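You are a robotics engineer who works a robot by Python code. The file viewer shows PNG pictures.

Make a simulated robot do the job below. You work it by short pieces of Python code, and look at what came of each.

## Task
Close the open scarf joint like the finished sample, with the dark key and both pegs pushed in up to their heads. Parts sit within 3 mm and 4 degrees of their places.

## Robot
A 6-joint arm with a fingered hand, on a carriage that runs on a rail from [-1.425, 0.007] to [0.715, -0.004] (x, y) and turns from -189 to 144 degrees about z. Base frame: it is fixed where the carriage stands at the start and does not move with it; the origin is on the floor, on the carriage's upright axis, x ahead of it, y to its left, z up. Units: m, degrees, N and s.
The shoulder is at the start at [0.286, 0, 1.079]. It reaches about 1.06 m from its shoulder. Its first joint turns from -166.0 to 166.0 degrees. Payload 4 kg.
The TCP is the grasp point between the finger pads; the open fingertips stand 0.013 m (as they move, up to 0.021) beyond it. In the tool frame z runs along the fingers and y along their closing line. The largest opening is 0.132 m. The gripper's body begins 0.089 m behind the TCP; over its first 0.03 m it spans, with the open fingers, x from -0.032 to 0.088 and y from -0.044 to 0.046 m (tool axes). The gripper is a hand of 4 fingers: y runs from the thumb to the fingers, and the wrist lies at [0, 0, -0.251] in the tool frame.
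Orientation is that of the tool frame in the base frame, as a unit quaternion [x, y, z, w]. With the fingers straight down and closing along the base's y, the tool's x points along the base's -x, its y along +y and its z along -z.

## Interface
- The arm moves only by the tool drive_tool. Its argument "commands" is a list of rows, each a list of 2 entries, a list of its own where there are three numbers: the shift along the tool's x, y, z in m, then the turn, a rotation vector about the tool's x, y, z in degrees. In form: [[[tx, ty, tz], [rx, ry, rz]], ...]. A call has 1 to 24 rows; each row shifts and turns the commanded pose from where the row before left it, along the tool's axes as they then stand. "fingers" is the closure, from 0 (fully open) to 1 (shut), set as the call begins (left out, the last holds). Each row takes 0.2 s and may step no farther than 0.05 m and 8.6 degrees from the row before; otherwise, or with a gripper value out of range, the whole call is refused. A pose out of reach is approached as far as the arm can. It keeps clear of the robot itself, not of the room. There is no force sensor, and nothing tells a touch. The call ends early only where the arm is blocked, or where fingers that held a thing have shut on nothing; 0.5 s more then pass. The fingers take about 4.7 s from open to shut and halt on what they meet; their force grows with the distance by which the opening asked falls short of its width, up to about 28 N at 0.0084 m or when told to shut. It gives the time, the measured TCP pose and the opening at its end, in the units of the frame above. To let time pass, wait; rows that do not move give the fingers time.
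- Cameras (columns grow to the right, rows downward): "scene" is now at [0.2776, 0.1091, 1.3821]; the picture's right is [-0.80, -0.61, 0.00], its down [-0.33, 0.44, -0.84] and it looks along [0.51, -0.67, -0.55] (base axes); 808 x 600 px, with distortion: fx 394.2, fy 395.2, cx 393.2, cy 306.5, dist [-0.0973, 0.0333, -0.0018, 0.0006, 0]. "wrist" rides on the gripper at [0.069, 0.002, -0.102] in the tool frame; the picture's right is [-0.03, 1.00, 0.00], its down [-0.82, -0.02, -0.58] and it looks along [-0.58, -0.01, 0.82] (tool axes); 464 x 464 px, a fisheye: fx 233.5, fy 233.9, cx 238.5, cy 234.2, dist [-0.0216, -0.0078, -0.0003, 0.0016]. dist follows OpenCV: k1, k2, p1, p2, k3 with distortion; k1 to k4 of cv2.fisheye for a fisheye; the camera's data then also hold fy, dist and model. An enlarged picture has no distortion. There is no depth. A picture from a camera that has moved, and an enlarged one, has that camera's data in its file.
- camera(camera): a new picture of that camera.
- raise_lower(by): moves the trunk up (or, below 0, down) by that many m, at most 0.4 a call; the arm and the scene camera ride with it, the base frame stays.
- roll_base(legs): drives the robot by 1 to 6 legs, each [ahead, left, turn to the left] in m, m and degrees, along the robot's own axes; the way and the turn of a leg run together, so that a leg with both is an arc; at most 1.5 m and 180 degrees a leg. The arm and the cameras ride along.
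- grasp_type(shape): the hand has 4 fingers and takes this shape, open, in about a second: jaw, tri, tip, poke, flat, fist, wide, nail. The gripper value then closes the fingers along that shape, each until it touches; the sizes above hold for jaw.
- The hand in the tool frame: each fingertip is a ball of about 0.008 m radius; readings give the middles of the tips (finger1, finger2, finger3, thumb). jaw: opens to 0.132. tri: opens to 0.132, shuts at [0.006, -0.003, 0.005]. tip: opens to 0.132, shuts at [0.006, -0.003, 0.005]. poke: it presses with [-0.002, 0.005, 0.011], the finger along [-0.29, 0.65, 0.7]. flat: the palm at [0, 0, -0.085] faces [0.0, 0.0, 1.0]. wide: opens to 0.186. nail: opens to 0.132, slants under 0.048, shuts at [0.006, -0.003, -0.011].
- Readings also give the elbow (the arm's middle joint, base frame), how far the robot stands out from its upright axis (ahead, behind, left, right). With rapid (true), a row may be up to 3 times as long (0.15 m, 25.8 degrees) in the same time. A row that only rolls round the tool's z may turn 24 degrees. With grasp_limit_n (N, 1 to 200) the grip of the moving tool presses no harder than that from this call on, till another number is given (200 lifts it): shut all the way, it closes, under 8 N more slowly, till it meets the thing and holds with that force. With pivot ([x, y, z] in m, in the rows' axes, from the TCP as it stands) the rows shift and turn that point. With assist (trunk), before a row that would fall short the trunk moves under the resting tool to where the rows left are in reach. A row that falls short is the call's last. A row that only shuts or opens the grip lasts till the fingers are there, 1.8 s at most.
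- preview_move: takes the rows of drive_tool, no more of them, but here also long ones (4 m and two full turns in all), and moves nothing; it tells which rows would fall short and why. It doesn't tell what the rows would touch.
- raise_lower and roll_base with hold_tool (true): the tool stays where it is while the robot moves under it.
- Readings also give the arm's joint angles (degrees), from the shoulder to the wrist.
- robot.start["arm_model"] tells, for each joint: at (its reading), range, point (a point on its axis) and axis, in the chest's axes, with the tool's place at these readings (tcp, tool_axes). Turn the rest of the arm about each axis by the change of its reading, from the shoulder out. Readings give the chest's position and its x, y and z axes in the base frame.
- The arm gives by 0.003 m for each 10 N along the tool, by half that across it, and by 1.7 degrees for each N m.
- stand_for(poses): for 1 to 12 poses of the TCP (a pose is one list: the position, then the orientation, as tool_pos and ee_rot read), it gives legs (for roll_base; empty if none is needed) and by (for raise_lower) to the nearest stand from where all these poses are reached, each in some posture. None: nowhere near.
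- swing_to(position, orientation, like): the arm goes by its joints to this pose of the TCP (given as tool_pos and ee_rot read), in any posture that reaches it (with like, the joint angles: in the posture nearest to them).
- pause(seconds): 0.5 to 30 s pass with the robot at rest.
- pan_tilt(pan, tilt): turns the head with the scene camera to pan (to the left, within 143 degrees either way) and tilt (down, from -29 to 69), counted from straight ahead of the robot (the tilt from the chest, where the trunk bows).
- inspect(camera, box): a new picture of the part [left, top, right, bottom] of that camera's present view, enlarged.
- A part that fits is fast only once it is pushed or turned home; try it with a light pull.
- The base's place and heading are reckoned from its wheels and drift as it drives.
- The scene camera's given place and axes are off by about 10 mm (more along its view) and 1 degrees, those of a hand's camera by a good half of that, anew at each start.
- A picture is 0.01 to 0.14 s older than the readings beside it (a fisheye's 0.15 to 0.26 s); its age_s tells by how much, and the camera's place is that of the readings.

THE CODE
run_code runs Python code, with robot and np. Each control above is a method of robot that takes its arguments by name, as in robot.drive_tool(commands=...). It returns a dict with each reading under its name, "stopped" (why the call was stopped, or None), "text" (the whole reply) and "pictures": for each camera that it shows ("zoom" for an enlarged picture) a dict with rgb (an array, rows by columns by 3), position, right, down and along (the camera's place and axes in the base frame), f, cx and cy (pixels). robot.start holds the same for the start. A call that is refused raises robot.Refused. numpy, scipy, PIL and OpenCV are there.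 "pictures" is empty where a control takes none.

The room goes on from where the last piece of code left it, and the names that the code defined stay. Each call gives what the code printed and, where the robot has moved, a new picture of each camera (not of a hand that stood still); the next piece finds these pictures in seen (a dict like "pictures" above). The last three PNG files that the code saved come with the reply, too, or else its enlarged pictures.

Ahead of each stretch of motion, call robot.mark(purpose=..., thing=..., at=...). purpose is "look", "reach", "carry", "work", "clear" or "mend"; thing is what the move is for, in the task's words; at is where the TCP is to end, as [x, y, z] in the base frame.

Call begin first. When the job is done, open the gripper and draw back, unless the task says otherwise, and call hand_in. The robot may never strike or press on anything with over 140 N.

Request:
begin()

```text
The code runs in /workdir/runs/start0.
t: 0.0
tool_pos: [0.3935, -0.371, 1.0899]
ee_rot: [0.0, 1.0, 0.001, 0.0]
gripper_width: 0.132
shape: jaw
fingertips: [[0.0185, 0.0734, 0.0049], [-0.0179, 0.0735, 0.005], [-0.0185, -0.0737, 0.005], [0.0177, -0.0745, 0.0048]]
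joint angles: [73.9, 0.5, 0.0, 120.7, 0.0, 58.8, -163.9]
elbow: [0.301, -0.0427, 1.5026]
trunk travel left (down, up): [-0.394, 0.234]
robot x, y, heading: [0.001, -0.0022, 0.0]
stands out: [0.946, 1.656, 0.238, 0.454]
chest position: [0.2857, -0.0001, 1.08]
chest axes: [[1.0, 0.0, 0.0], [0.0, 1.0, 0.0], [0.0, 0.0, 1.0]]
head pan, tilt: [-52.7, 33.1]
at 0 s; pictures: scene, wrist
```

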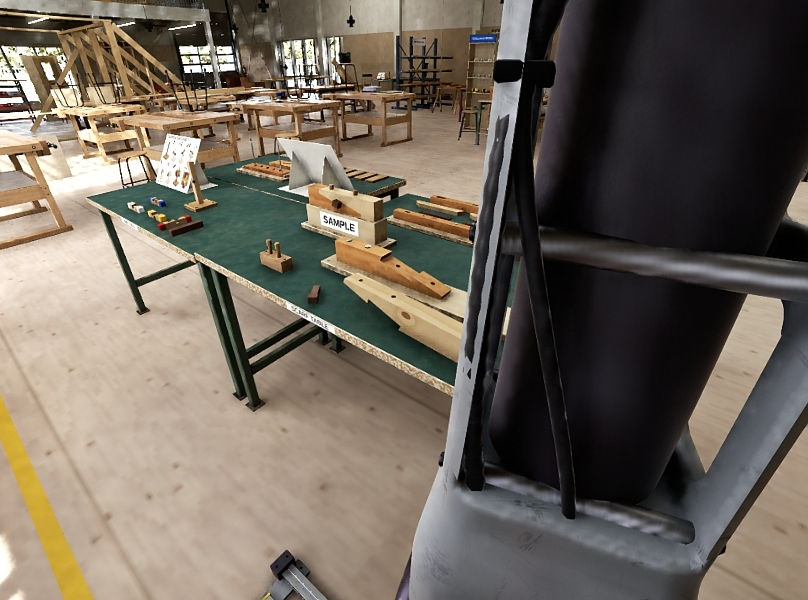

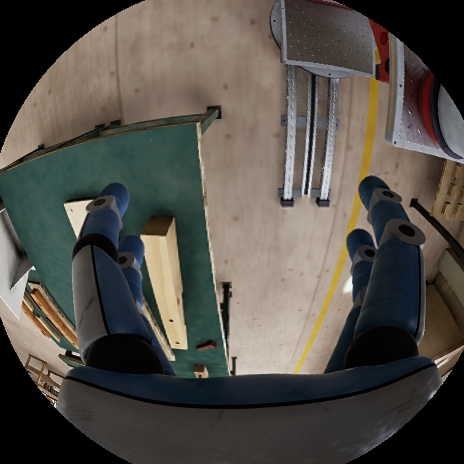

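```python
print(robot.start.keys())
print(robot.start['arm_model'])
for k,v in robot.start['pictures'].items():
    print(k,{a:b for a,b in v.items() if a!='rgb'})
from PIL import Image
r=robot.inspect(camera='scene',box=[240,150,500,380])
print(r['text'])
z=r['pictures']['zoom']; print({a:b for a,b in z.items() if a!='rgb'}, z['rgb'].shape)
r=robot.inspect(camera='scene',box=[290,170,410,260])
r=robot.inspect(camera='scene',box=[320,230,470,370])
```

```text
dict_keys(['stopped', 'text', 't', 'tool_pos', 'ee_rot', 'gripper_width', 'shape', 'fingertips', 'joint angles', 'elbow', 'trunk travel left (down, up)', 'robot x, y, heading', 'stands out', 'chest position', 'chest axes', 'head pan, tilt', 'pictures', 'arm_model'])
{'at': [73.87, 0.54, 0.0, 120.7, 0.0, 58.75, -163.87], 'range': [[-164.0, 164.0], [-84.0, 118.0], [0.0, 0.0], [2.0, 147.0], [-164.0, 164.0], [-115.0, 115.0], [-172.0, 172.0]], 'point': [[0.0, 0.0, -0.1625], [0.0, 0.0, 0.0], [0.0003, -0.0012, 0.1272], [0.0122, -0.0423, 0.4236], [0.0466, -0.1611, 0.3954], [0.1073, -0.3711, 0.2628], [0.1073, -0.3711, 0.1928]], 'axis': [[0.0, 0.0, -1.0], [0.9607, 0.2777, 0.0], [0.0, 0.0, 0.0], [0.9607, 0.2777, 0.0], [0.2375, -0.8213, -0.5187], [0.9606, 0.2778, -0.0001], [0.0, -0.0001, -1.0]], 'slides': [False, False, False, False, False, False, False], 'tcp': [0.1073, -0.3711, 0.0115], 'tool_axes': [[-1.0, 0.0, 0.0], [0.0, 1.0, -0.0001], [0.0, -0.0001, -1.0]]}
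scene {'position': array([0.2776, 0.1091, 1.3821]), 'right': array([-0.796 , -0.6053,  0.    ]), 'down': array([-0.3309,  0.4352, -0.8373]), 'along': array([ 0.5069, -0.6665, -0.5467]), 'f': 394.2, 'cx': 393.2, 'cy': 306.5, 'fy': 395.2, 'dist': array([-0.0973,  0.0333, -0.0018,  0.0006,  0.    ]), 'model': 'radial', 'age_s': 0.049}
wrist {'position': array([ 0.3242, -0.3697,  1.1929]), 'right': array([2.570e-02, 9.997e-01, 1.000e-04]), 'down': array([ 0.8169, -0.0211,  0.5765]), 'along': array([ 0.5763, -0.0147, -0.8172]), 'f': 233.5, 'cx': 238.5, 'cy': 234.2, 'fy': 233.9, 'dist': array([-0.0216, -0.0078, -0.0003,  0.0016]), 'model': 'fisheye', 'age_s': 0.246}
2.56 times; it has an f, cx and cy of its own
{'position': array([0.2776, 0.1091, 1.3821]), 'right': array([-0.796 , -0.6053,  0.    ]), 'down': array([-0.3309,  0.4352, -0.8373]), 'along': array([ 0.5069, -0.6665, -0.5467]), 'f': 1010.8, 'cx': 466.3, 'cy': 410.8, 'age_s': 0.049} (603, 808, 3)
at 0 s; pictures: 002_zoom.png, 003_zoom.png, 004_zoom.png
```

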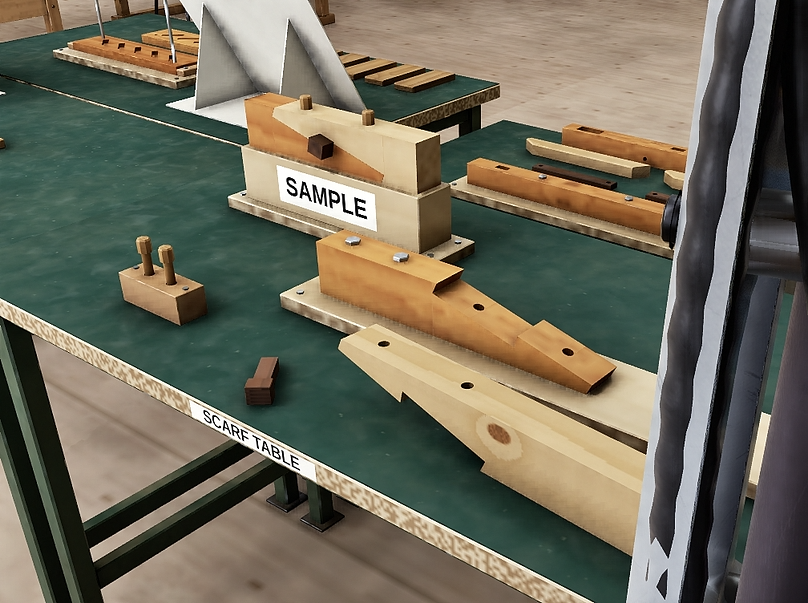

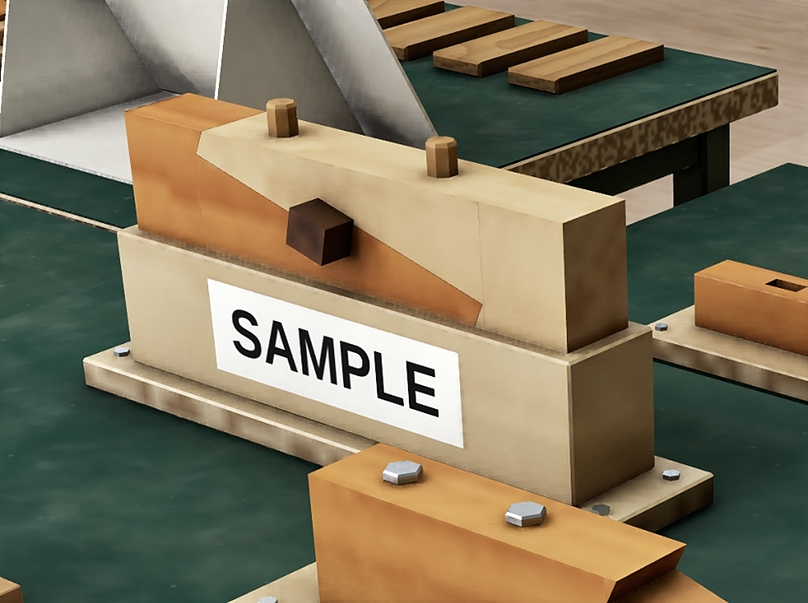

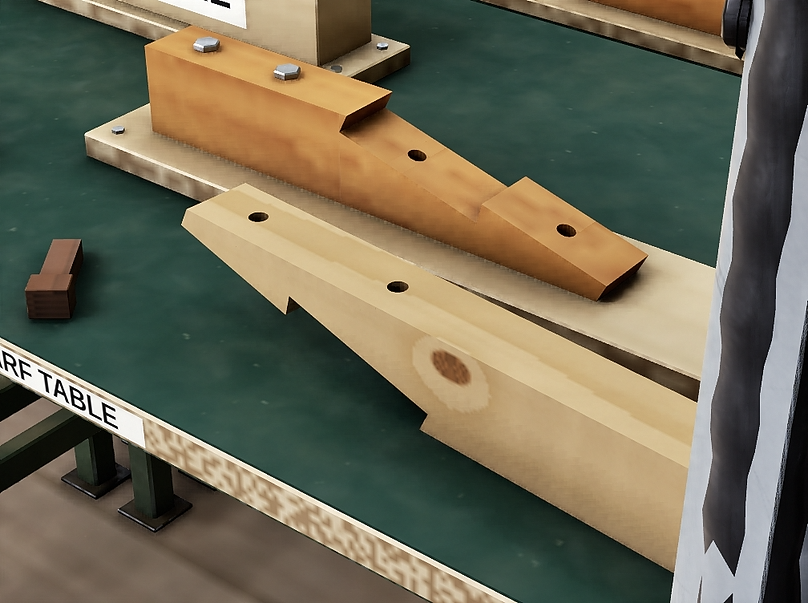

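```python
import cv2, pickle, os
from scipy.spatial.transform import Rotation as Rot
from scipy.optimize import least_squares
np.set_printoptions(precision=4,suppress=True,linewidth=150)
P={}
def zoom(name,cam,box):
    r=robot.inspect(camera=cam,box=box)
    z=r['pictures']['zoom']; P[name]=z
    Image.fromarray(z['rgb']).save(name+'.png')
    print(name,z['rgb'].shape,{a:b for a,b in z.items() if a!='rgb'})
    return z
P['s0']=robot.start['pictures']['scene'];P['w0']=robot.start['pictures']['wrist']
zoom('s_pegs','scene',[245,225,335,315])
zoom('s_fix','scene',[318,220,458,320])
zoom('w_a','wrist',[100,190,260,390])
print(os.listdir('.'))
```

```text
s_pegs (603, 808, 3) {'position': array([0.2776, 0.1091, 1.3821]), 'right': array([-0.796 , -0.6053,  0.    ]), 'down': array([-0.3309,  0.4352, -0.8373]), 'along': array([ 0.5069, -0.6665, -0.5467]), 'f': 2604.1, 'cx': 1094.9, 'cy': 545.3, 'age_s': 0.049}
s_fix (603, 808, 3) {'position': array([0.2776, 0.1091, 1.3821]), 'right': array([-0.796 , -0.6053,  0.    ]), 'down': array([-0.3309,  0.4352, -0.8373]), 'along': array([ 0.5069, -0.6665, -0.5467]), 'f': 2259.0, 'cx': 434.4, 'cy': 511.4, 'age_s': 0.049}
w_a (464, 464, 3) {'position': array([ 0.3242, -0.3697,  1.1929]), 'right': array([0.0257, 0.9997, 0.0001]), 'down': array([ 0.8169, -0.0211,  0.5765]), 'along': array([ 0.5763, -0.0147, -0.8172]), 'f': 390.9, 'cx': 378.4, 'cy': 86.1, 'age_s': 0.246}
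['now.json', '.link', '.new', 's_fix.png', '.mark', '.shown', 'printed.txt', 's_pegs.png', 'pics', 'w_a.png']
at 0 s; pictures: s_pegs.png, s_fix.png, w_a.png
```

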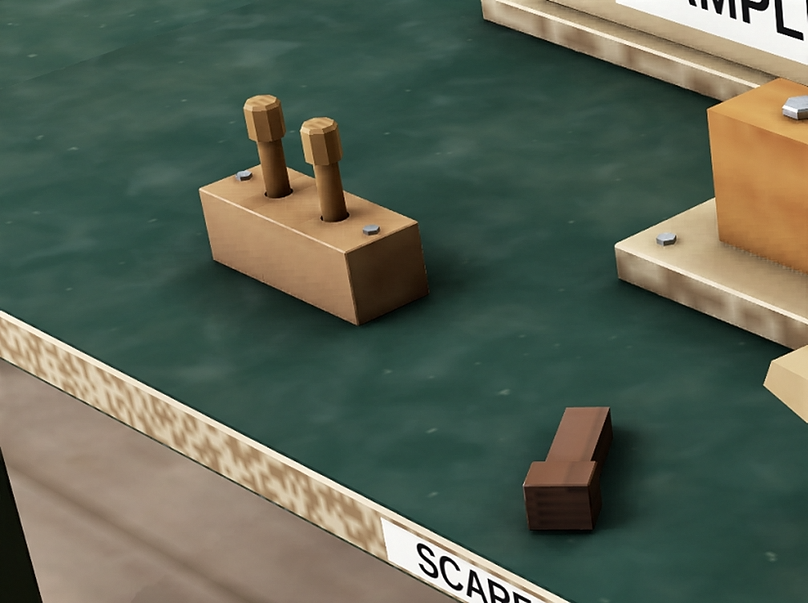

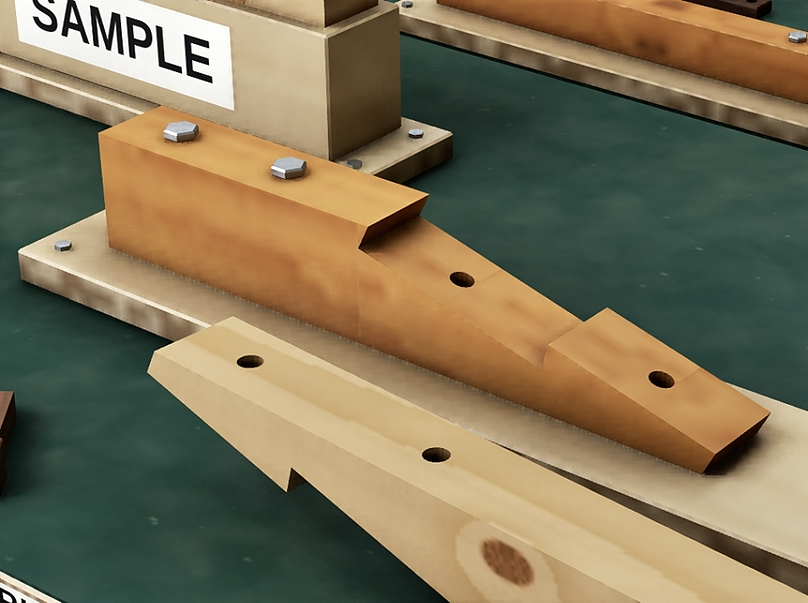

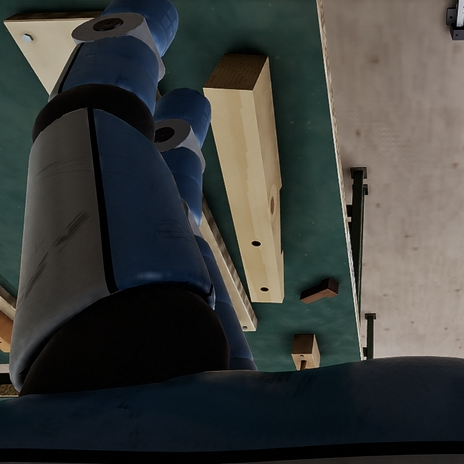

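```python
def ray(pic,u,v):
    if isinstance(pic,str): pic=P[pic]
    K=np.array([[pic['f'],0,pic['cx']],[0,pic.get('fy',pic['f']),pic['cy']],[0,0,1]])
    pt=np.array([[[u,v]]],float)
    m=pic.get('model')
    if m=='fisheye': x,y=cv2.fisheye.undistortPoints(pt,K,np.array(pic['dist']))[0,0]
    elif m=='radial': x,y=cv2.undistortPoints(pt,K,np.array(pic['dist']))[0,0]
    else: x,y=(u-pic['cx'])/pic['f'],(v-pic['cy'])/pic['f']
    d=x*pic['right']+y*pic['down']+pic['along']
    return np.array(pic['position']),d/np.linalg.norm(d)
def proj(pic,X):
    if isinstance(pic,str): pic=P[pic]
    X=np.atleast_2d(X)-pic['position']
    c=np.stack([X@pic['right'],X@pic['down'],X@pic['along']],1)
    K=np.array([[pic['f'],0,pic['cx']],[0,pic.get('fy',pic['f']),pic['cy']],[0,0,1]])
    m=pic.get('model')
    if m=='fisheye': return cv2.fisheye.projectPoints(c[None],np.zeros(3),np.zeros(3),K,np.array(pic['dist']))[0][0]
    if m=='radial': return cv2.projectPoints(c,np.zeros(3),np.zeros(3),K,np.array(pic['dist']))[0][:,0]
    return c[:,:2]/c[:,2:]*pic['f']+[pic['cx'],pic['cy']]
def tri(*obs):
    A=np.zeros((3,3));b=np.zeros(3);R=[]
    for o in obs:
        p,d=ray(*o);M=np.eye(3)-np.outer(d,d);A+=M;b+=M@p;R.append((p,M))
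    X=np.linalg.solve(A,b)
    return X,[round(float(np.linalg.norm(M@(X-p))),4) for p,M in R]
def onz(pic,u,v,z):
    p,d=ray(pic,u,v);return p+d*(z-p[2])/d[2]
print(tri(('s_fix',250,361),('w_a',264.5,289)))
print(tri(('s_fix',436,454),('w_a',256,243.5)))
print(tri(('s_fix',155,350),('w_a',283,302)))
print(tri(('s_fix',233,317),('w_a',251,301)))
zoom('w_b','wrist',[160,300,230,380])
zoom('w_c','wrist',[130,205,190,265])
zoom('s_samp','scene',[303,175,388,235])
```

```text
(array([ 0.879 , -0.5448,  0.8947]), [0.0084, 0.0084])
(array([ 0.7677, -0.5344,  0.8934]), [0.0091, 0.0091])
(array([ 0.9179, -0.5249,  0.895 ]), [0.0076, 0.0076])
(array([ 0.912 , -0.5711,  0.895 ]), [0.0084, 0.0084])
w_b (464, 464, 3) {'position': array([ 0.3242, -0.3697,  1.1929]), 'right': array([0.0257, 0.9997, 0.0001]), 'down': array([ 0.8169, -0.0211,  0.5765]), 'along': array([ 0.5763, -0.0147, -0.8172]), 'f': 969.7, 'cx': 451.0, 'cy': -281.4, 'age_s': 0.246}
w_c (464, 464, 3) {'position': array([ 0.3242, -0.3697,  1.1929]), 'right': array([0.0257, 0.9997, 0.0001]), 'down': array([ 0.8169, -0.0211,  0.5765]), 'along': array([ 0.5763, -0.0147, -0.8172]), 'f': 1562.9, 'cx': 793.5, 'cy': 225.9, 'age_s': 0.246}
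s_samp (603, 808, 3) {'position': array([0.2776, 0.1091, 1.3821]), 'right': array([-0.796 , -0.6053,  0.    ]), 'down': array([-0.3309,  0.4352, -0.8373]), 'along': array([ 0.5069, -0.6665, -0.5467]), 'f': 3691.5, 'cx': 856.9, 'cy': 1258.4, 'age_s': 0.049}
at 0 s; pictures: w_b.png, w_c.png, s_samp.png
```

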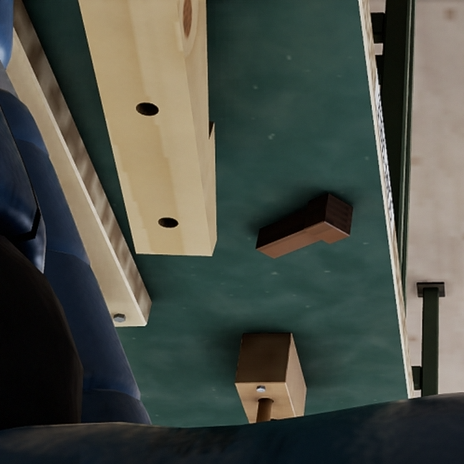

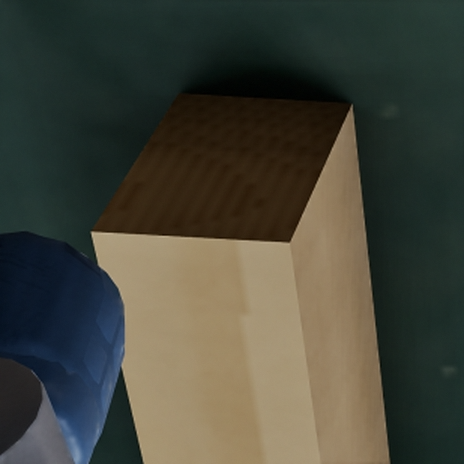

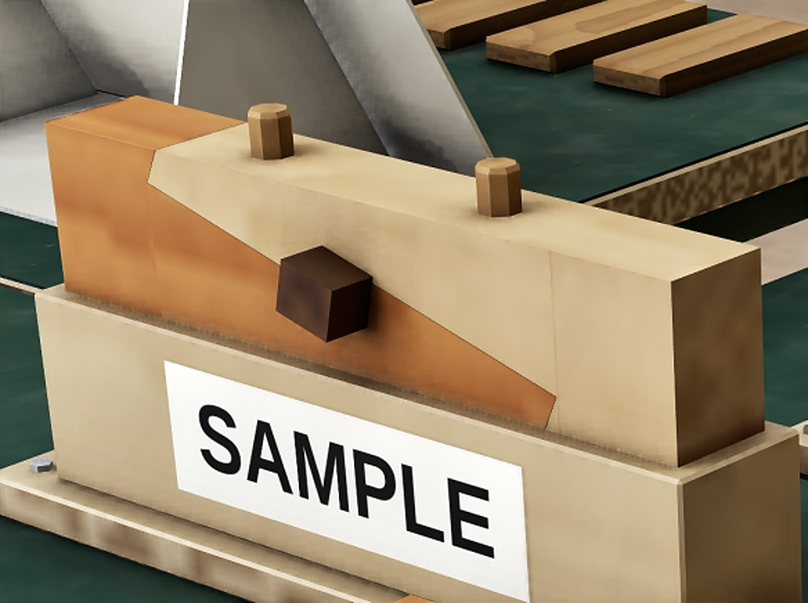

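```python
zt=0.895
def vert(pic,top,bot,ztop):
    T=onz(pic,*top,ztop);p,d=ray(pic,*bot)
    s=np.dot(T[:2]-p[:2],d[:2])/np.dot(d[:2],d[:2]);return T,p+s*d
print('butt',vert('w_c',(91,232),(178,94),zt),vert('w_c',(290,242),(353,103),zt))
for n,uv in dict(h1=(250,361),h2=(436,454),tipn=(155,350),tipf=(233,317)).items(): print(n,onz('s_fix',*uv,zt))
for n,uv in dict(h1=(168,222),h2=(147,109),tipn=(212,256),tipf=(135,253)).items(): print('w',n,onz('w_b',*uv,zt))
ztab=0.825
for n,uv in dict(k1=(529,530),k2=(594,530),pb1=(359,325),pb2=(214,260),pb3=(428,294),board=(618,279),e1=(0,311),e2=(565,602)).items(): print(n,onz('s_pegs',*uv,ztab))
for n,uv in dict(a=(99,133),b=(162,105),c=(368,227),d=(429,195)).items(): print(n,onz('s_fix',*uv,zt+0.018))
print(vert('s_fix',(99,133),(109,246),zt+0.018))
print(robot.start['text'])
```

```text
butt (array([ 0.5318, -0.5394,  0.895 ]), array([ 0.5317, -0.5394,  0.8315])) (array([ 0.5359, -0.4934,  0.895 ]), array([ 0.5359, -0.4933,  0.8311]))
h1 [ 0.8668 -0.5319  0.895 ]
h2 [ 0.7548 -0.5194  0.895 ]
tipn [ 0.9069 -0.5139  0.895 ]
tipf [ 0.8999 -0.5579  0.895 ]
w h1 [ 0.8953 -0.5523  0.895 ]
w h2 [ 0.7809 -0.5411  0.895 ]
w tipn [ 0.9363 -0.533   0.895 ]
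w tipf [ 0.9314 -0.5797  0.895 ]
k1 [ 0.9787 -0.4436  0.825 ]
k2 [ 0.9583 -0.4592  0.825 ]
pb1 [ 1.1671 -0.514   0.825 ]
pb2 [ 1.2724 -0.5147  0.825 ]
pb3 [ 1.1657 -0.5527  0.825 ]
board [ 1.1071 -0.616   0.825 ]
e1 [ 1.3074 -0.4241  0.825 ]
e2 [ 0.9301 -0.4174  0.825 ]
a [ 1.063  -0.6406  0.913 ]
b [ 1.0622 -0.6866  0.913 ]
c [ 0.8856 -0.6387  0.913 ]
d [ 0.884 -0.684  0.913]
(array([ 1.063 , -0.6406,  0.913 ]), array([ 1.063 , -0.6406,  0.849 ]))
t: 0.0
tool_pos: [0.3935, -0.371, 1.0899]
ee_rot: [0.0, 1.0, 0.001, 0.0]
gripper_width: 0.132
shape: jaw
fingertips: [[0.0185, 0.0734, 0.0049], [-0.0179, 0.0735, 0.005], [-0.0185, -0.0737, 0.005], [0.0177, -0.0745, 0.0048]]
joint angles: [73.9, 0.5, 0.0, 120.7, 0.0, 58.8, -163.9]
elbow: [0.301, -0.0427, 1.5026]
trunk travel left (down, up): [-0.394, 0.234]
robot x, y, heading: [0.001, -0.0022, 0.0]
stands out: [0.946, 1.656, 0.238, 0.454]
chest position: [0.2857, -0.0001, 1.08]
chest axes: [[1.0, 0.0, 0.0], [0.0, 1.0, 0.0], [0.0, 0.0, 1.0]]
head pan, tilt: [-52.7, 33.1]
at 0 s; pictures: none, as the robot has not moved
```

```python
im=Image.fromarray(P['w0']['rgb']).resize((1392,1392),Image.LANCZOS);im.save('w0big.png')
for uv in [(388,140),(393,38),(463,158)]:
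    print([onz('w0',*uv,z) for z in (0.917,0.89)])
for uv in [(198,123),(212,270),(226,372)]: print(onz('w0',*uv,0.83))
q=[0,1,0,0]
print(robot.stand_for(poses=[[0.68,-0.53,0.87]+q,[0.66,-0.68,0.89]+q,[1.25,-0.55,0.92]+q,[1.25,-0.55,1.0]+q,[0.98,-0.46,0.845]+q])['text'])
```

```text
[array([ 0.3681, -0.1681,  0.917 ]), array([ 0.3724, -0.1484,  0.89  ])]
[array([ 0.2161, -0.1684,  0.917 ]), array([ 0.2055, -0.1486,  0.89  ])]
[array([0.3639, 0.0278, 0.917 ]), array([0.3678, 0.0667, 0.89  ])]
[ 0.3705 -0.4329  0.83  ]
[ 0.6732 -0.436   0.83  ]
[ 1.282  -0.4465  0.83  ]
legs: [[0.6048, -0.003, 0.0], [0.0, 0.0, -15.0]]
by: 0.0
at 0 s; pictures: scene, wrist, w0big.png
```

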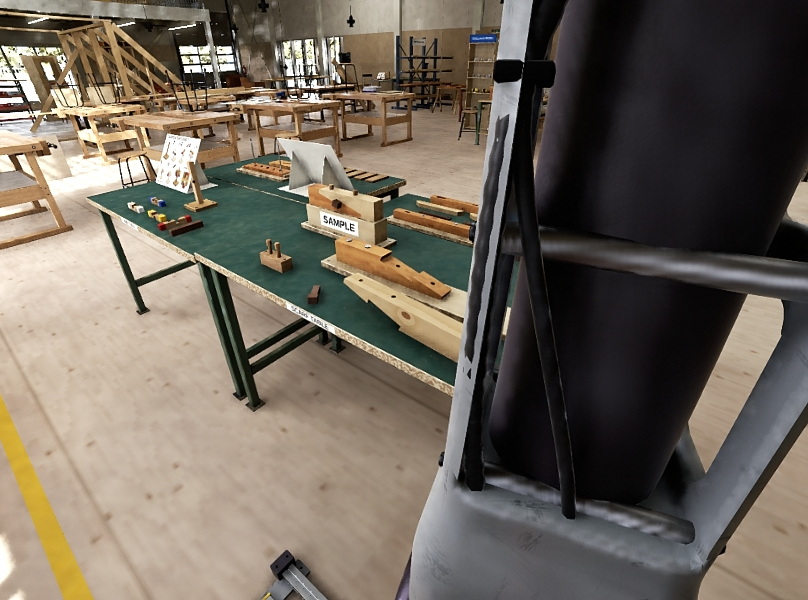

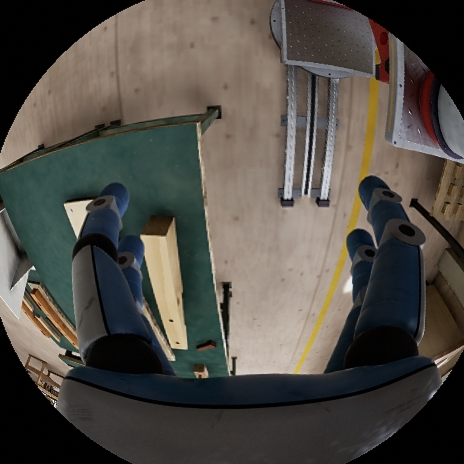

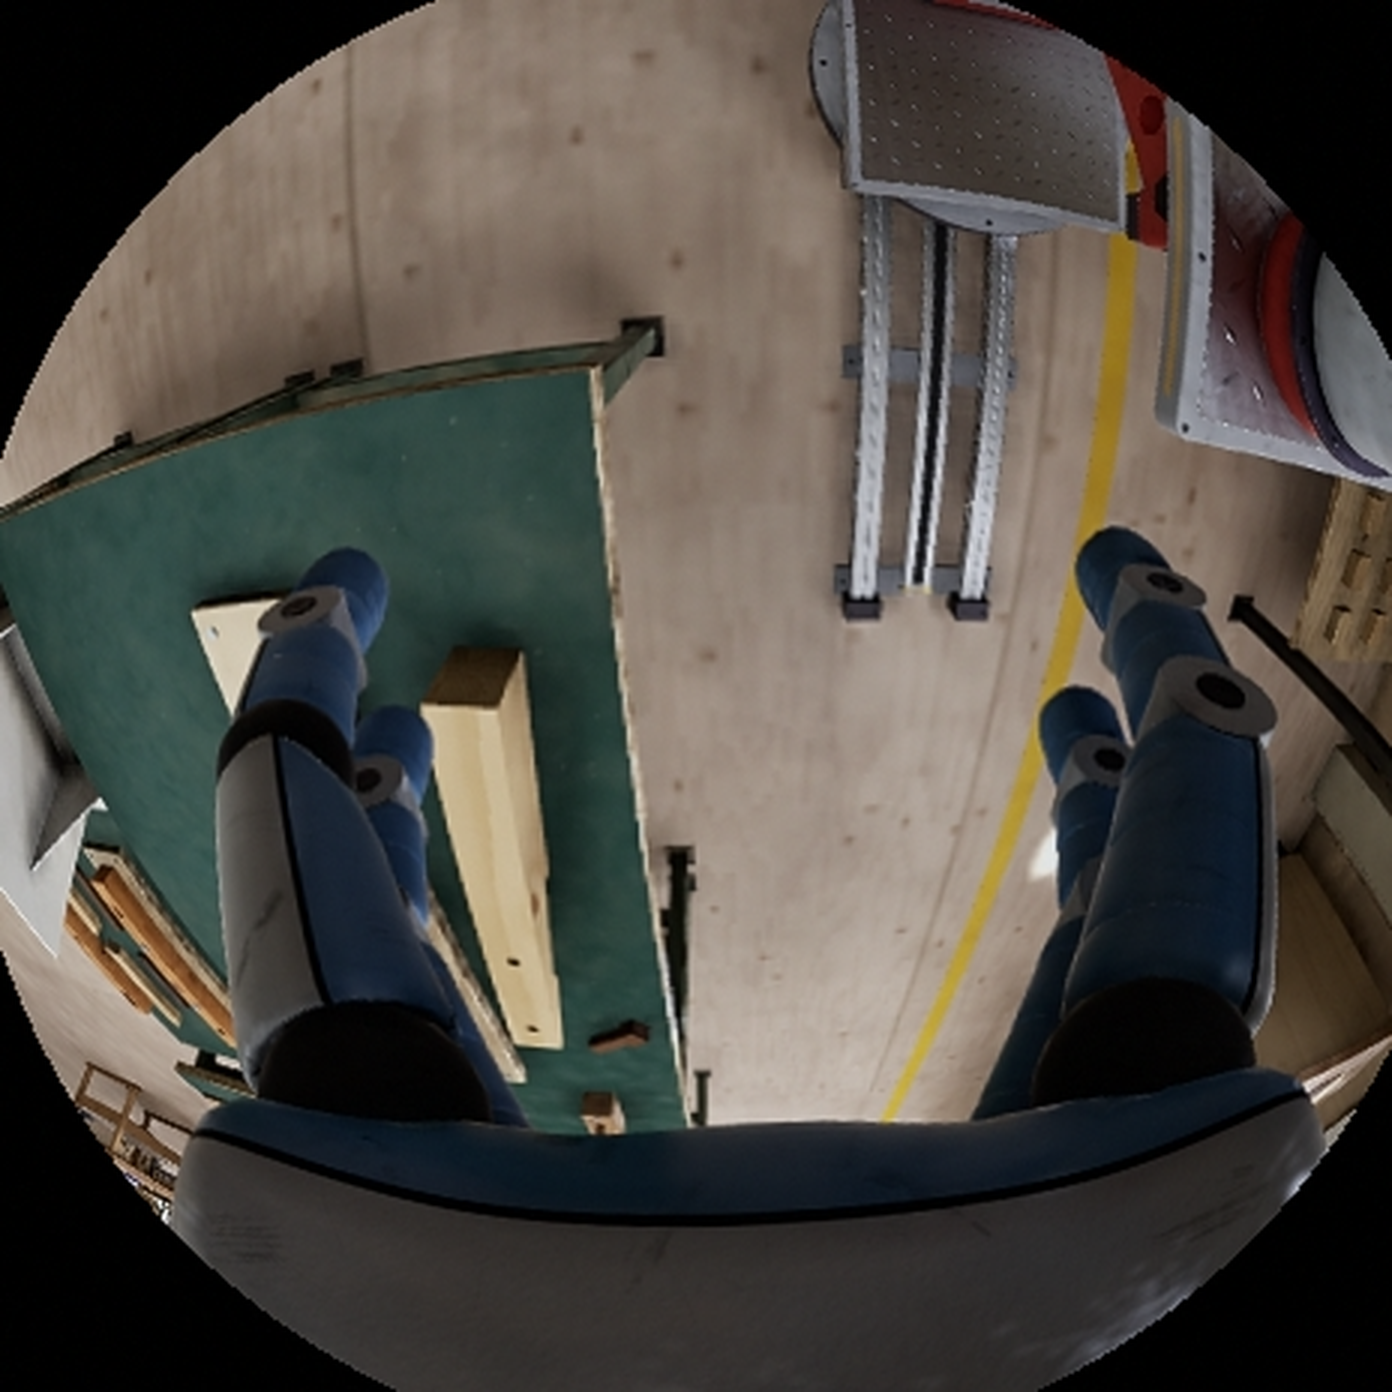

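```python
robot.mark(purpose='reach',thing='loose half of the scarf joint',at=[0.68,-0.53,0.87])
r=robot.roll_base(legs=[[0.347,0.160,-50]])
print(r['text'])
r=robot.pan_tilt(pan=-15,tilt=42)
print(r['text'])
last=r
```

```text
t: 2.5
tool_pos: [0.3448, -0.5419, 1.0896]
ee_rot: [0.421, 0.907, -0.001, -0.001]
gripper_width: 0.132
shape: jaw
fingertips: [[0.0185, 0.0734, 0.0049], [-0.0179, 0.0735, 0.005], [-0.0185, -0.0737, 0.005], [0.0177, -0.0745, 0.0048]]
joint angles: [73.9, 0.5, 0.0, 120.7, 0.0, 58.8, -163.9]
elbow: [0.5341, -0.2563, 1.5036]
trunk travel left (down, up): [-0.394, 0.234]
robot x, y, heading: [0.3758, -0.0035, -49.6]
stands out: [0.469, 1.417, 0.519, 1.628]
chest position: [0.56, -0.2213, 1.0785]
chest axes: [[0.6454, -0.7638, -0.0002], [0.7638, 0.6454, 0.0], [0.0001, -0.0002, 1.0]]
head pan, tilt: [-52.7, 33.1]
t: 3.9
tool_pos: [0.3448, -0.5418, 1.0897]
ee_rot: [0.421, 0.907, -0.001, -0.001]
gripper_width: 0.132
shape: jaw
fingertips: [[0.0185, 0.0734, 0.0049], [-0.0179, 0.0735, 0.005], [-0.0185, -0.0737, 0.005], [0.0177, -0.0745, 0.0048]]
joint angles: [73.9, 0.5, 0.0, 120.7, 0.0, 58.8, -163.9]
elbow: [0.5341, -0.2563, 1.5036]
trunk travel left (down, up): [-0.394, 0.234]
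robot x, y, heading: [0.3758, -0.0035, -49.6]
stands out: [0.469, 1.417, 0.519, 1.628]
chest position: [0.5599, -0.2212, 1.0786]
chest axes: [[0.6454, -0.7638, 0.0], [0.7638, 0.6454, 0.0], [0.0, 0.0, 1.0]]
head pan, tilt: [-15.1, 42.0]
at 4 s; pictures: scene, wrist
```

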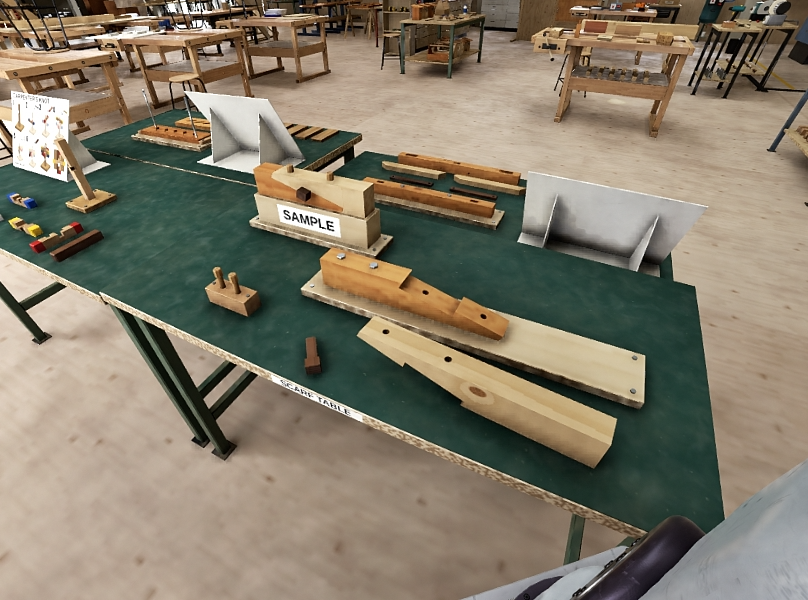

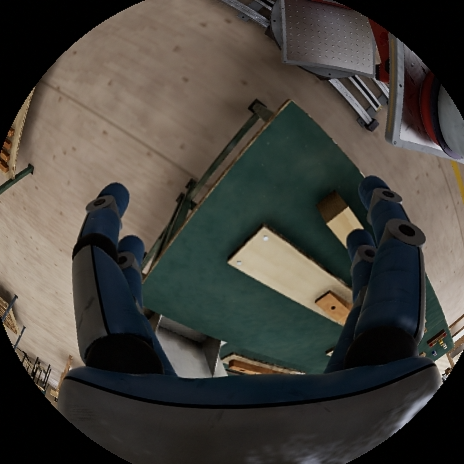

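```python
POSE={}
def pose(r=None):
    r=r or last
    return np.array(r['tool_pos'],float),Rot.from_quat(r['ee_rot'])
def zoom(name,cam,box,up=1,save=True):
    r=robot.inspect(camera=cam,box=[int(round(b)) for b in box])
    z=r['pictures']['zoom']; P[name]=z; POSE[name]=pose()
    if save:
        im=Image.fromarray(z['rgb'])
        if up!=1: im=im.resize((im.width*up,im.height*up),Image.LANCZOS)
        im.save(name+'.png')
    print(name,z['rgb'].shape,z['f'],z['cx'],z['cy'],z['position'],z['along'])
    return z
for n in ['w0','w_a','w_b','w_c']: POSE[n]=pose(robot.start)
P['s1']=seen['scene'];P['w1']=seen['wrist'];POSE['w1']=pose()
zoom('s1_a','scene',[295,240,435,345])
zoom('s1_b','scene',[390,260,525,360])
zoom('s1_c','scene',[350,310,490,415])
```

```text
s1_a (603, 808, 3) 2249.9 566.9 381.5 [ 0.6992 -0.1307  1.3669] [ 0.3151 -0.6726 -0.6695]
s1_b (603, 808, 3) 2330.9 18.7 279.8 [ 0.6992 -0.1307  1.3669] [ 0.3151 -0.6726 -0.6695]
s1_c (603, 808, 3) 2234.9 249.6 -19.7 [ 0.6992 -0.1307  1.3669] [ 0.3151 -0.6726 -0.6695]
at 4 s; pictures: s1_a.png, s1_b.png, s1_c.png
```

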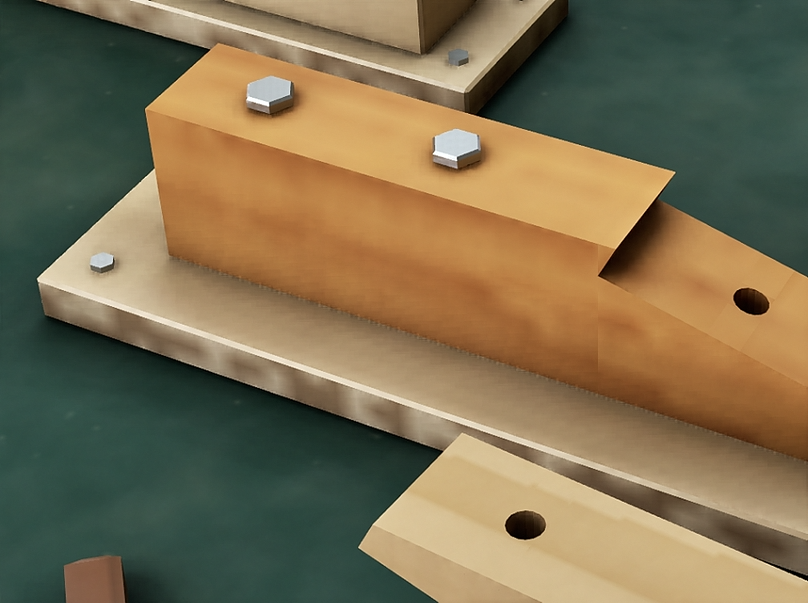

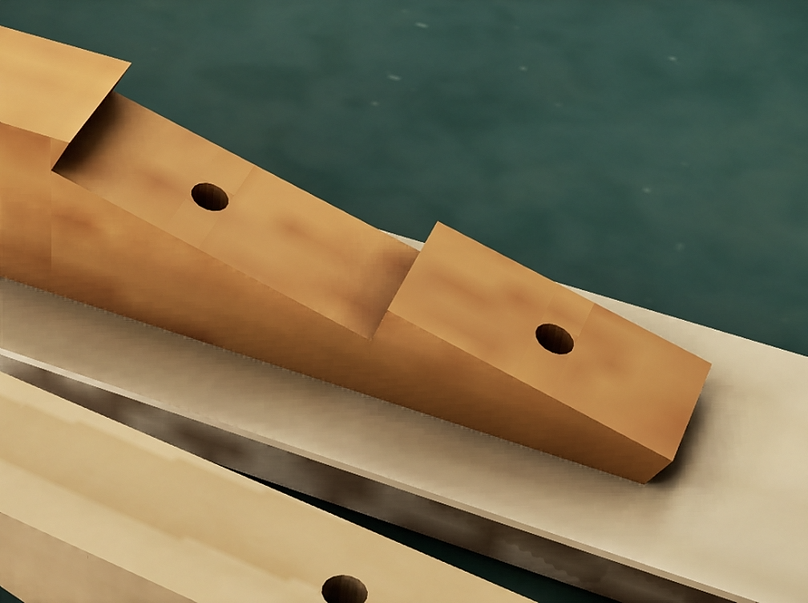

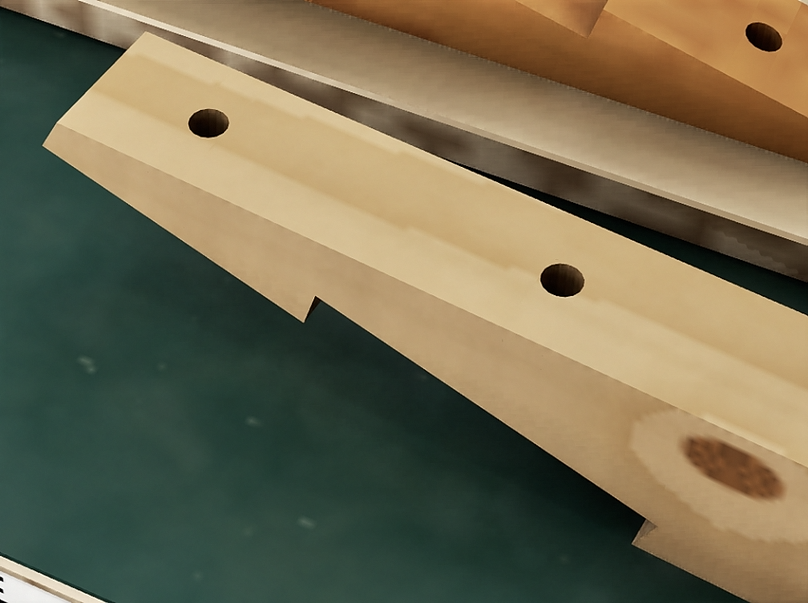

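```python
zoom('s1_d','scene',[520,340,690,475])
zoom('s1_e','scene',[265,310,400,410])
zoom('s1_f','scene',[180,240,315,340])
```

```text
s1_d (603, 808, 3) 1633.9 -515.0 -140.5 [ 0.6992 -0.1307  1.3669] [ 0.3151 -0.6726 -0.6695]
s1_e (603, 808, 3) 2318.8 767.7 -18.5 [ 0.6992 -0.1307  1.3669] [ 0.3151 -0.6726 -0.6695]
s1_f (603, 808, 3) 2254.8 1256.8 397.2 [ 0.6992 -0.1307  1.3669] [ 0.3151 -0.6726 -0.6695]
at 4 s; pictures: s1_d.png, s1_e.png, s1_f.png
```

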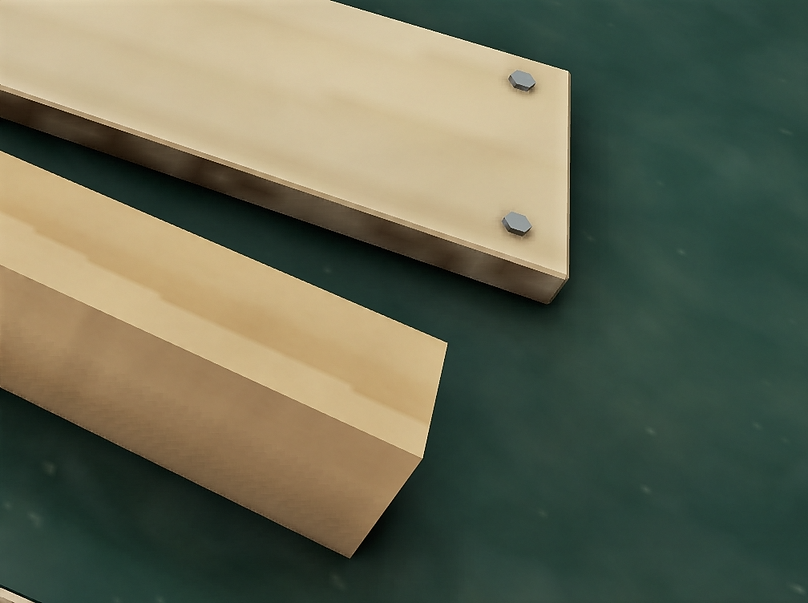

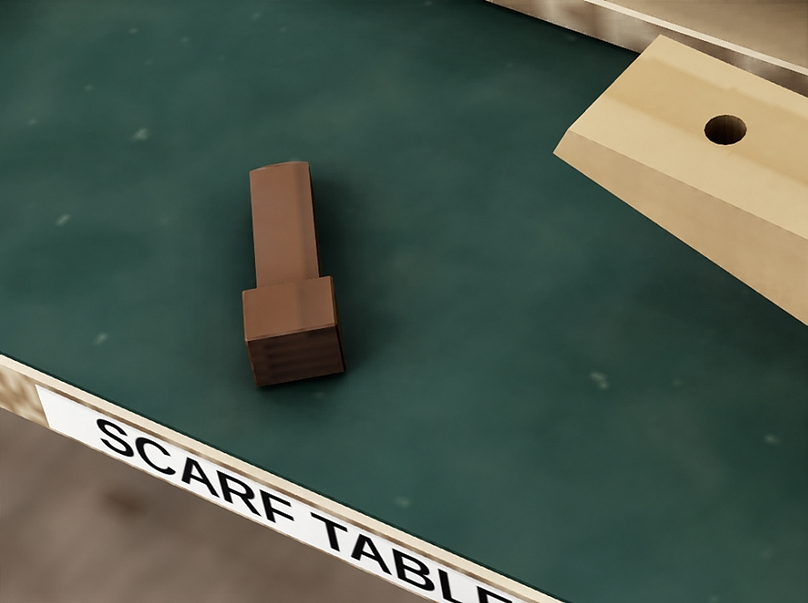

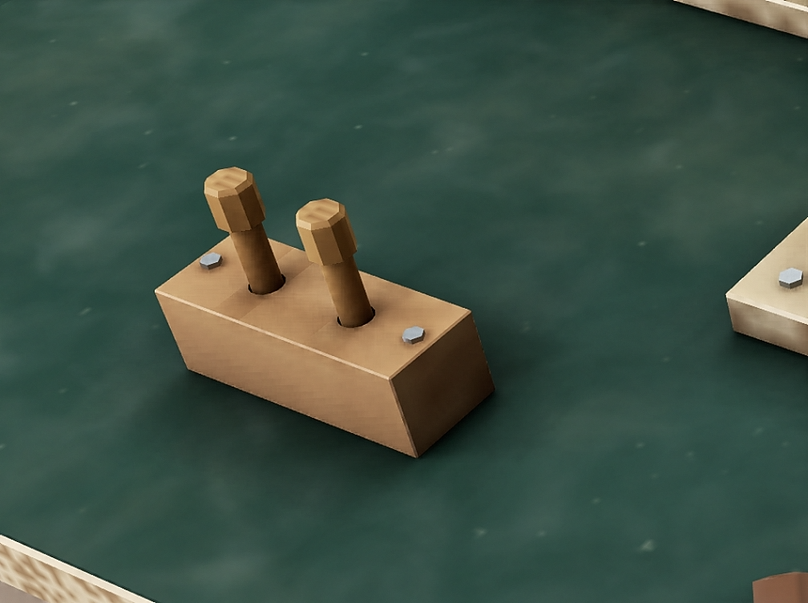

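```python
zoom('w1_a','wrist',[215,210,293,288],2)
zoom('w1_b','wrist',[290,265,368,343],2)
zoom('w1_c','wrist',[300,175,378,253],2)
```

```text
w1_a (464, 464, 3) 1341.5 138.3 142.5 [ 0.3017 -0.4872  1.1921] [ 0.3612 -0.4515 -0.8159]
w1_b (464, 464, 3) 997.4 -225.6 -124.7 [ 0.3017 -0.4872  1.1921] [ 0.3612 -0.4515 -0.8159]
w1_c (464, 464, 3) 1060.5 -287.5 341.8 [ 0.3017 -0.4872  1.1921] [ 0.3612 -0.4515 -0.8159]
at 4 s; pictures: w1_a.png, w1_b.png, w1_c.png
```

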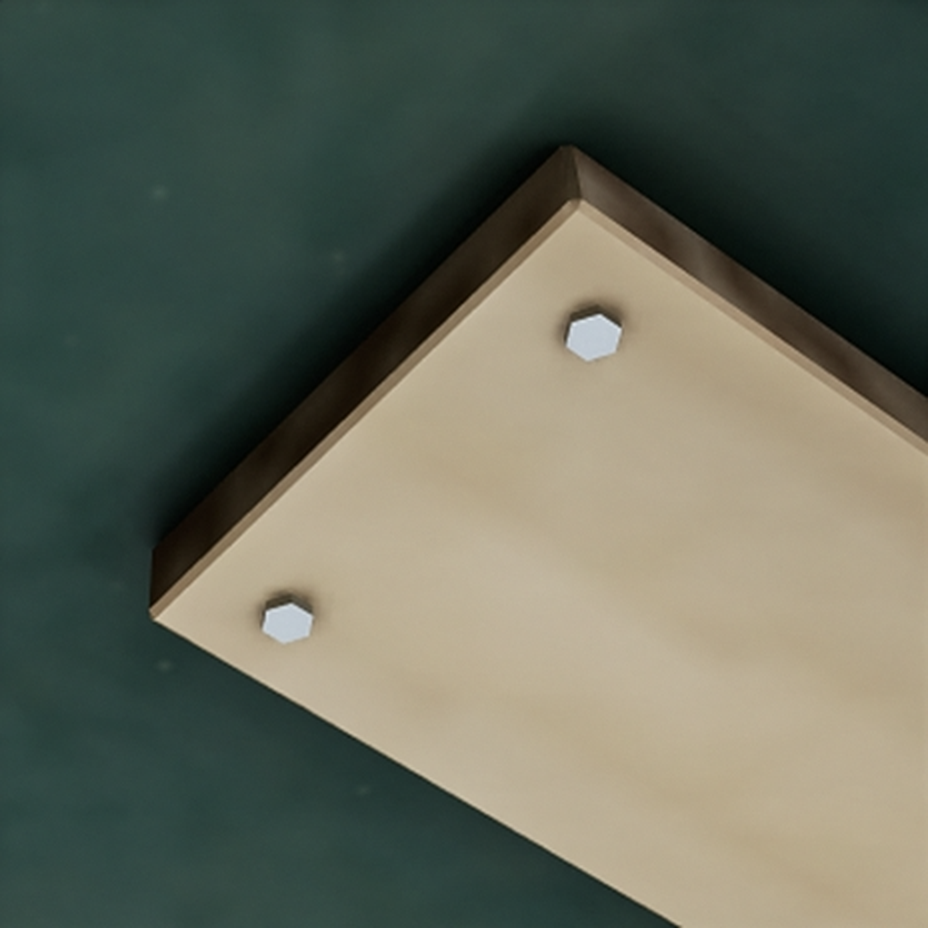

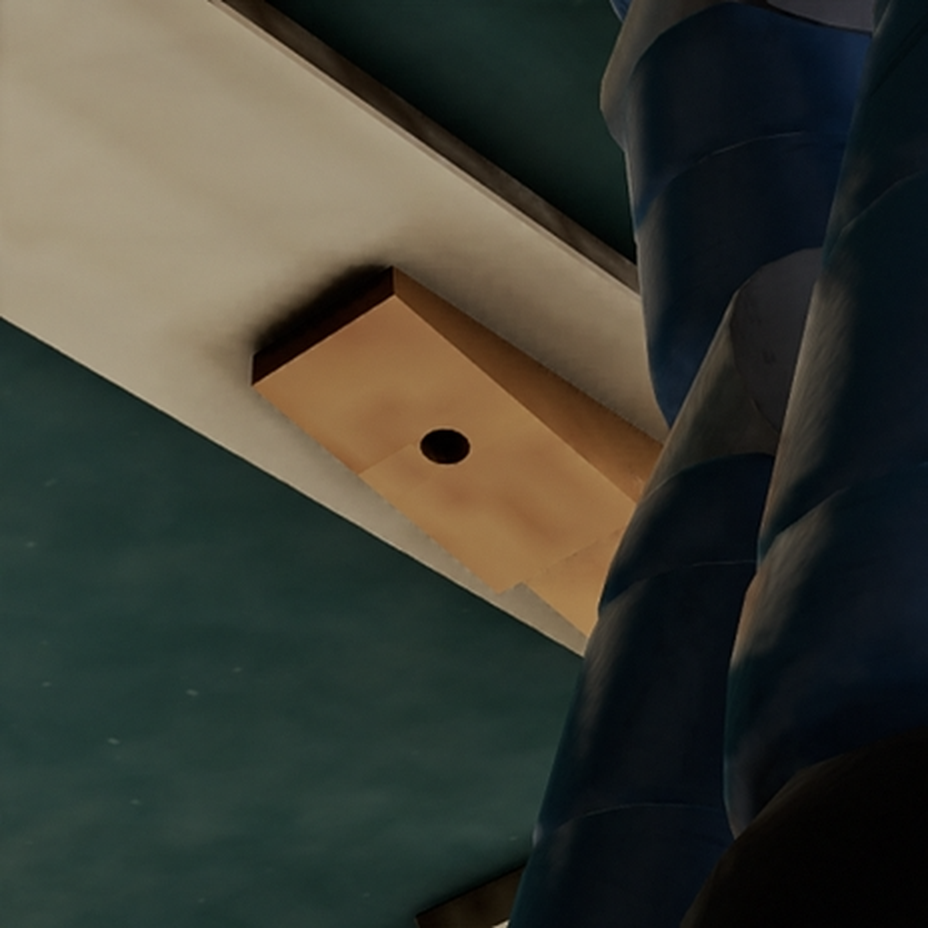

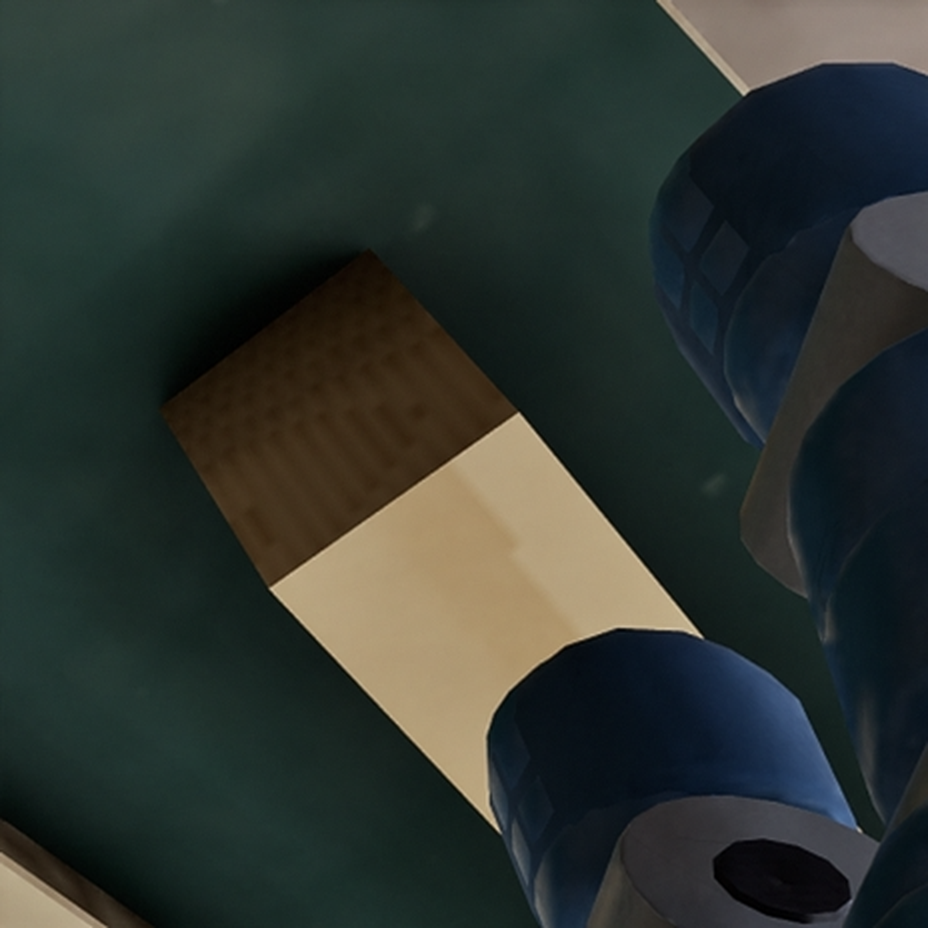

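```python
from scipy.spatial.transform import Slerp
R0=Rot.from_quat([0,1,0,0])
def RY(yaw): return Rot.from_euler('z',yaw,degrees=True)*R0
def ypr(R): return (R*R0.inv()).as_euler('ZYX',degrees=True)
cmd=list(pose())
def rows_for(wps,start=None):
    p,R=start or cmd; rows=[]
    for w in wps:
        p1=np.array(w[0],float);R1=w[1] if w[1] is not None else R;step=w[2] if len(w)>2 else 0.04
        ang=np.degrees((R.inv()*R1).magnitude())
        n=int(max(1,np.ceil(np.linalg.norm(p1-p)/step-1e-6),np.ceil(ang/8.4)))
        sl=Slerp([0,1],Rot.concatenate([R,R1]));pa,Ra=p,R
        for i in range(1,n+1):
            pb=p+(p1-p)*i/n;Rb=sl(i/n)
            rows.append([Ra.inv().apply(pb-pa).round(6).tolist(),(Ra.inv()*Rb).as_rotvec(degrees=True).round(4).tolist()])
            pa,Ra=pb,Rb
        p,R=p1,R1
    return rows,(p,R)
def show(r):
    p,R=pose(r)
    print('t',r['t'],'pos',p,'ypr',ypr(R).round(2),'cmd',cmd[0],ypr(cmd[1]).round(2),'w',r['gripper_width'],'stop',r['stopped']);print('  q',r['joint angles'],'tips',r['fingertips'])
def go(wps,**kw):
    global last
    rows,end=rows_for(wps)
    assert len(rows)<=24,len(rows)
    r=robot.drive_tool(commands=rows,**kw);last=r
    cmd[:]=end
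    show(r)
    if r['stopped']: print(r['text']); cmd[:]=pose(r)
    return r
r=go([([0.53,-0.545,1.05],RY(-18))])
print(r['text'])
P['w2']=robot.camera(camera='wrist')['pictures']['wrist'];POSE['w2']=pose()
```

```text
t 5.4 pos [ 0.5311 -0.5461  1.0504] ypr [-18.06   0.05   0.34] cmd [ 0.53  -0.545  1.05 ] [-18.   0.   0.] w 0.132 stop None
  q [45.0, -4.3, 0.0, 132.8, -0.1, 51.8, -166.7] tips [[0.0185, 0.0734, 0.0049], [-0.0179, 0.0735, 0.005], [-0.0185, -0.0737, 0.005], [0.0177, -0.0745, 0.0048]]
t: 5.4
tool_pos: [0.5311, -0.5461, 1.0504]
ee_rot: [0.157, 0.988, 0.003, 0.0]
gripper_width: 0.132
shape: jaw
fingertips: [[0.0185, 0.0734, 0.0049], [-0.0179, 0.0735, 0.005], [-0.0185, -0.0737, 0.005], [0.0177, -0.0745, 0.0048]]
joint angles: [45.0, -4.3, 0.0, 132.8, -0.1, 51.8, -166.7]
elbow: [0.5593, -0.2321, 1.5072]
joints allow a turn about the tool's z of: [340.0, 0.0]
trunk travel left (down, up): [-0.394, 0.234]
robot x, y, heading: [0.3758, -0.0035, -49.6]
stands out: [0.583, 1.417, 0.519, 1.628]
chest position: [0.5599, -0.2212, 1.0786]
chest axes: [[0.6454, -0.7639, 0.0], [0.7639, 0.6454, 0.0], [0.0, 0.0, 1.0]]
head pan, tilt: [-15.1, 42.0]
at 5 s; pictures: scene, wrist
```

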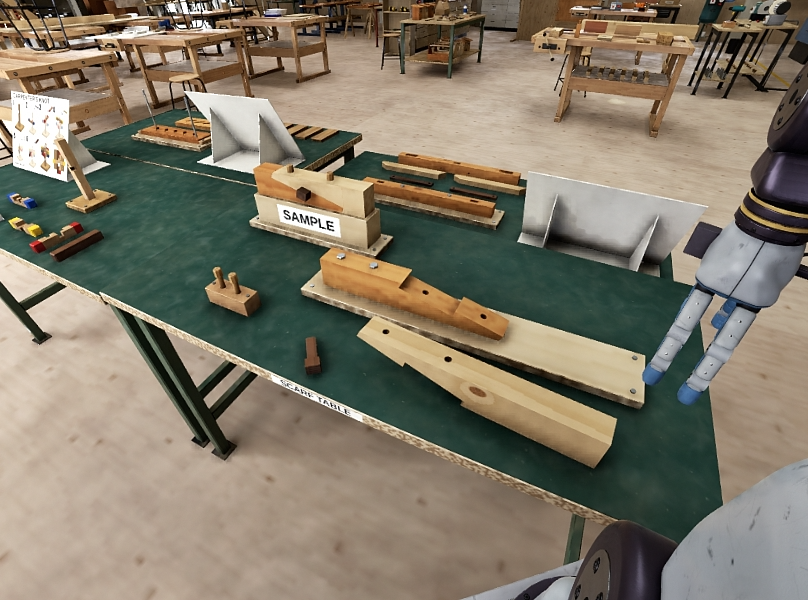

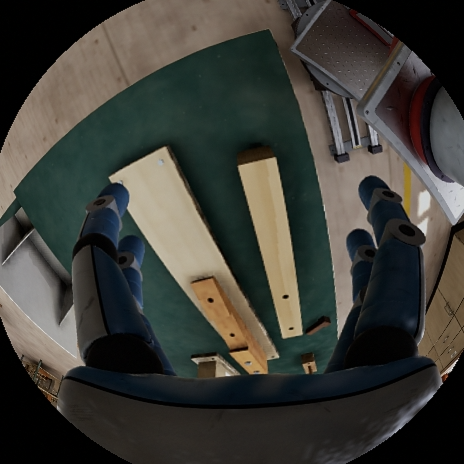

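```python
zoom('w2_a','wrist',[180,268,292,380],2)
zoom('w2_b','wrist',[250,285,342,377],2)
zoom('w2_c','wrist',[145,90,285,230],2)
```

```text
w2_a (464, 464, 3) 768.0 242.2 -112.2 [ 0.4664 -0.5242  1.151 ] [ 0.5428 -0.1884 -0.8184]
w2_b (464, 464, 3) 832.3 -24.4 -184.4 [ 0.4664 -0.5242  1.151 ] [ 0.5428 -0.1884 -0.8184]
w2_c (464, 464, 3) 613.0 313.6 474.8 [ 0.4664 -0.5242  1.151 ] [ 0.5428 -0.1884 -0.8184]
at 5 s; pictures: w2_a.png, w2_b.png, w2_c.png
```

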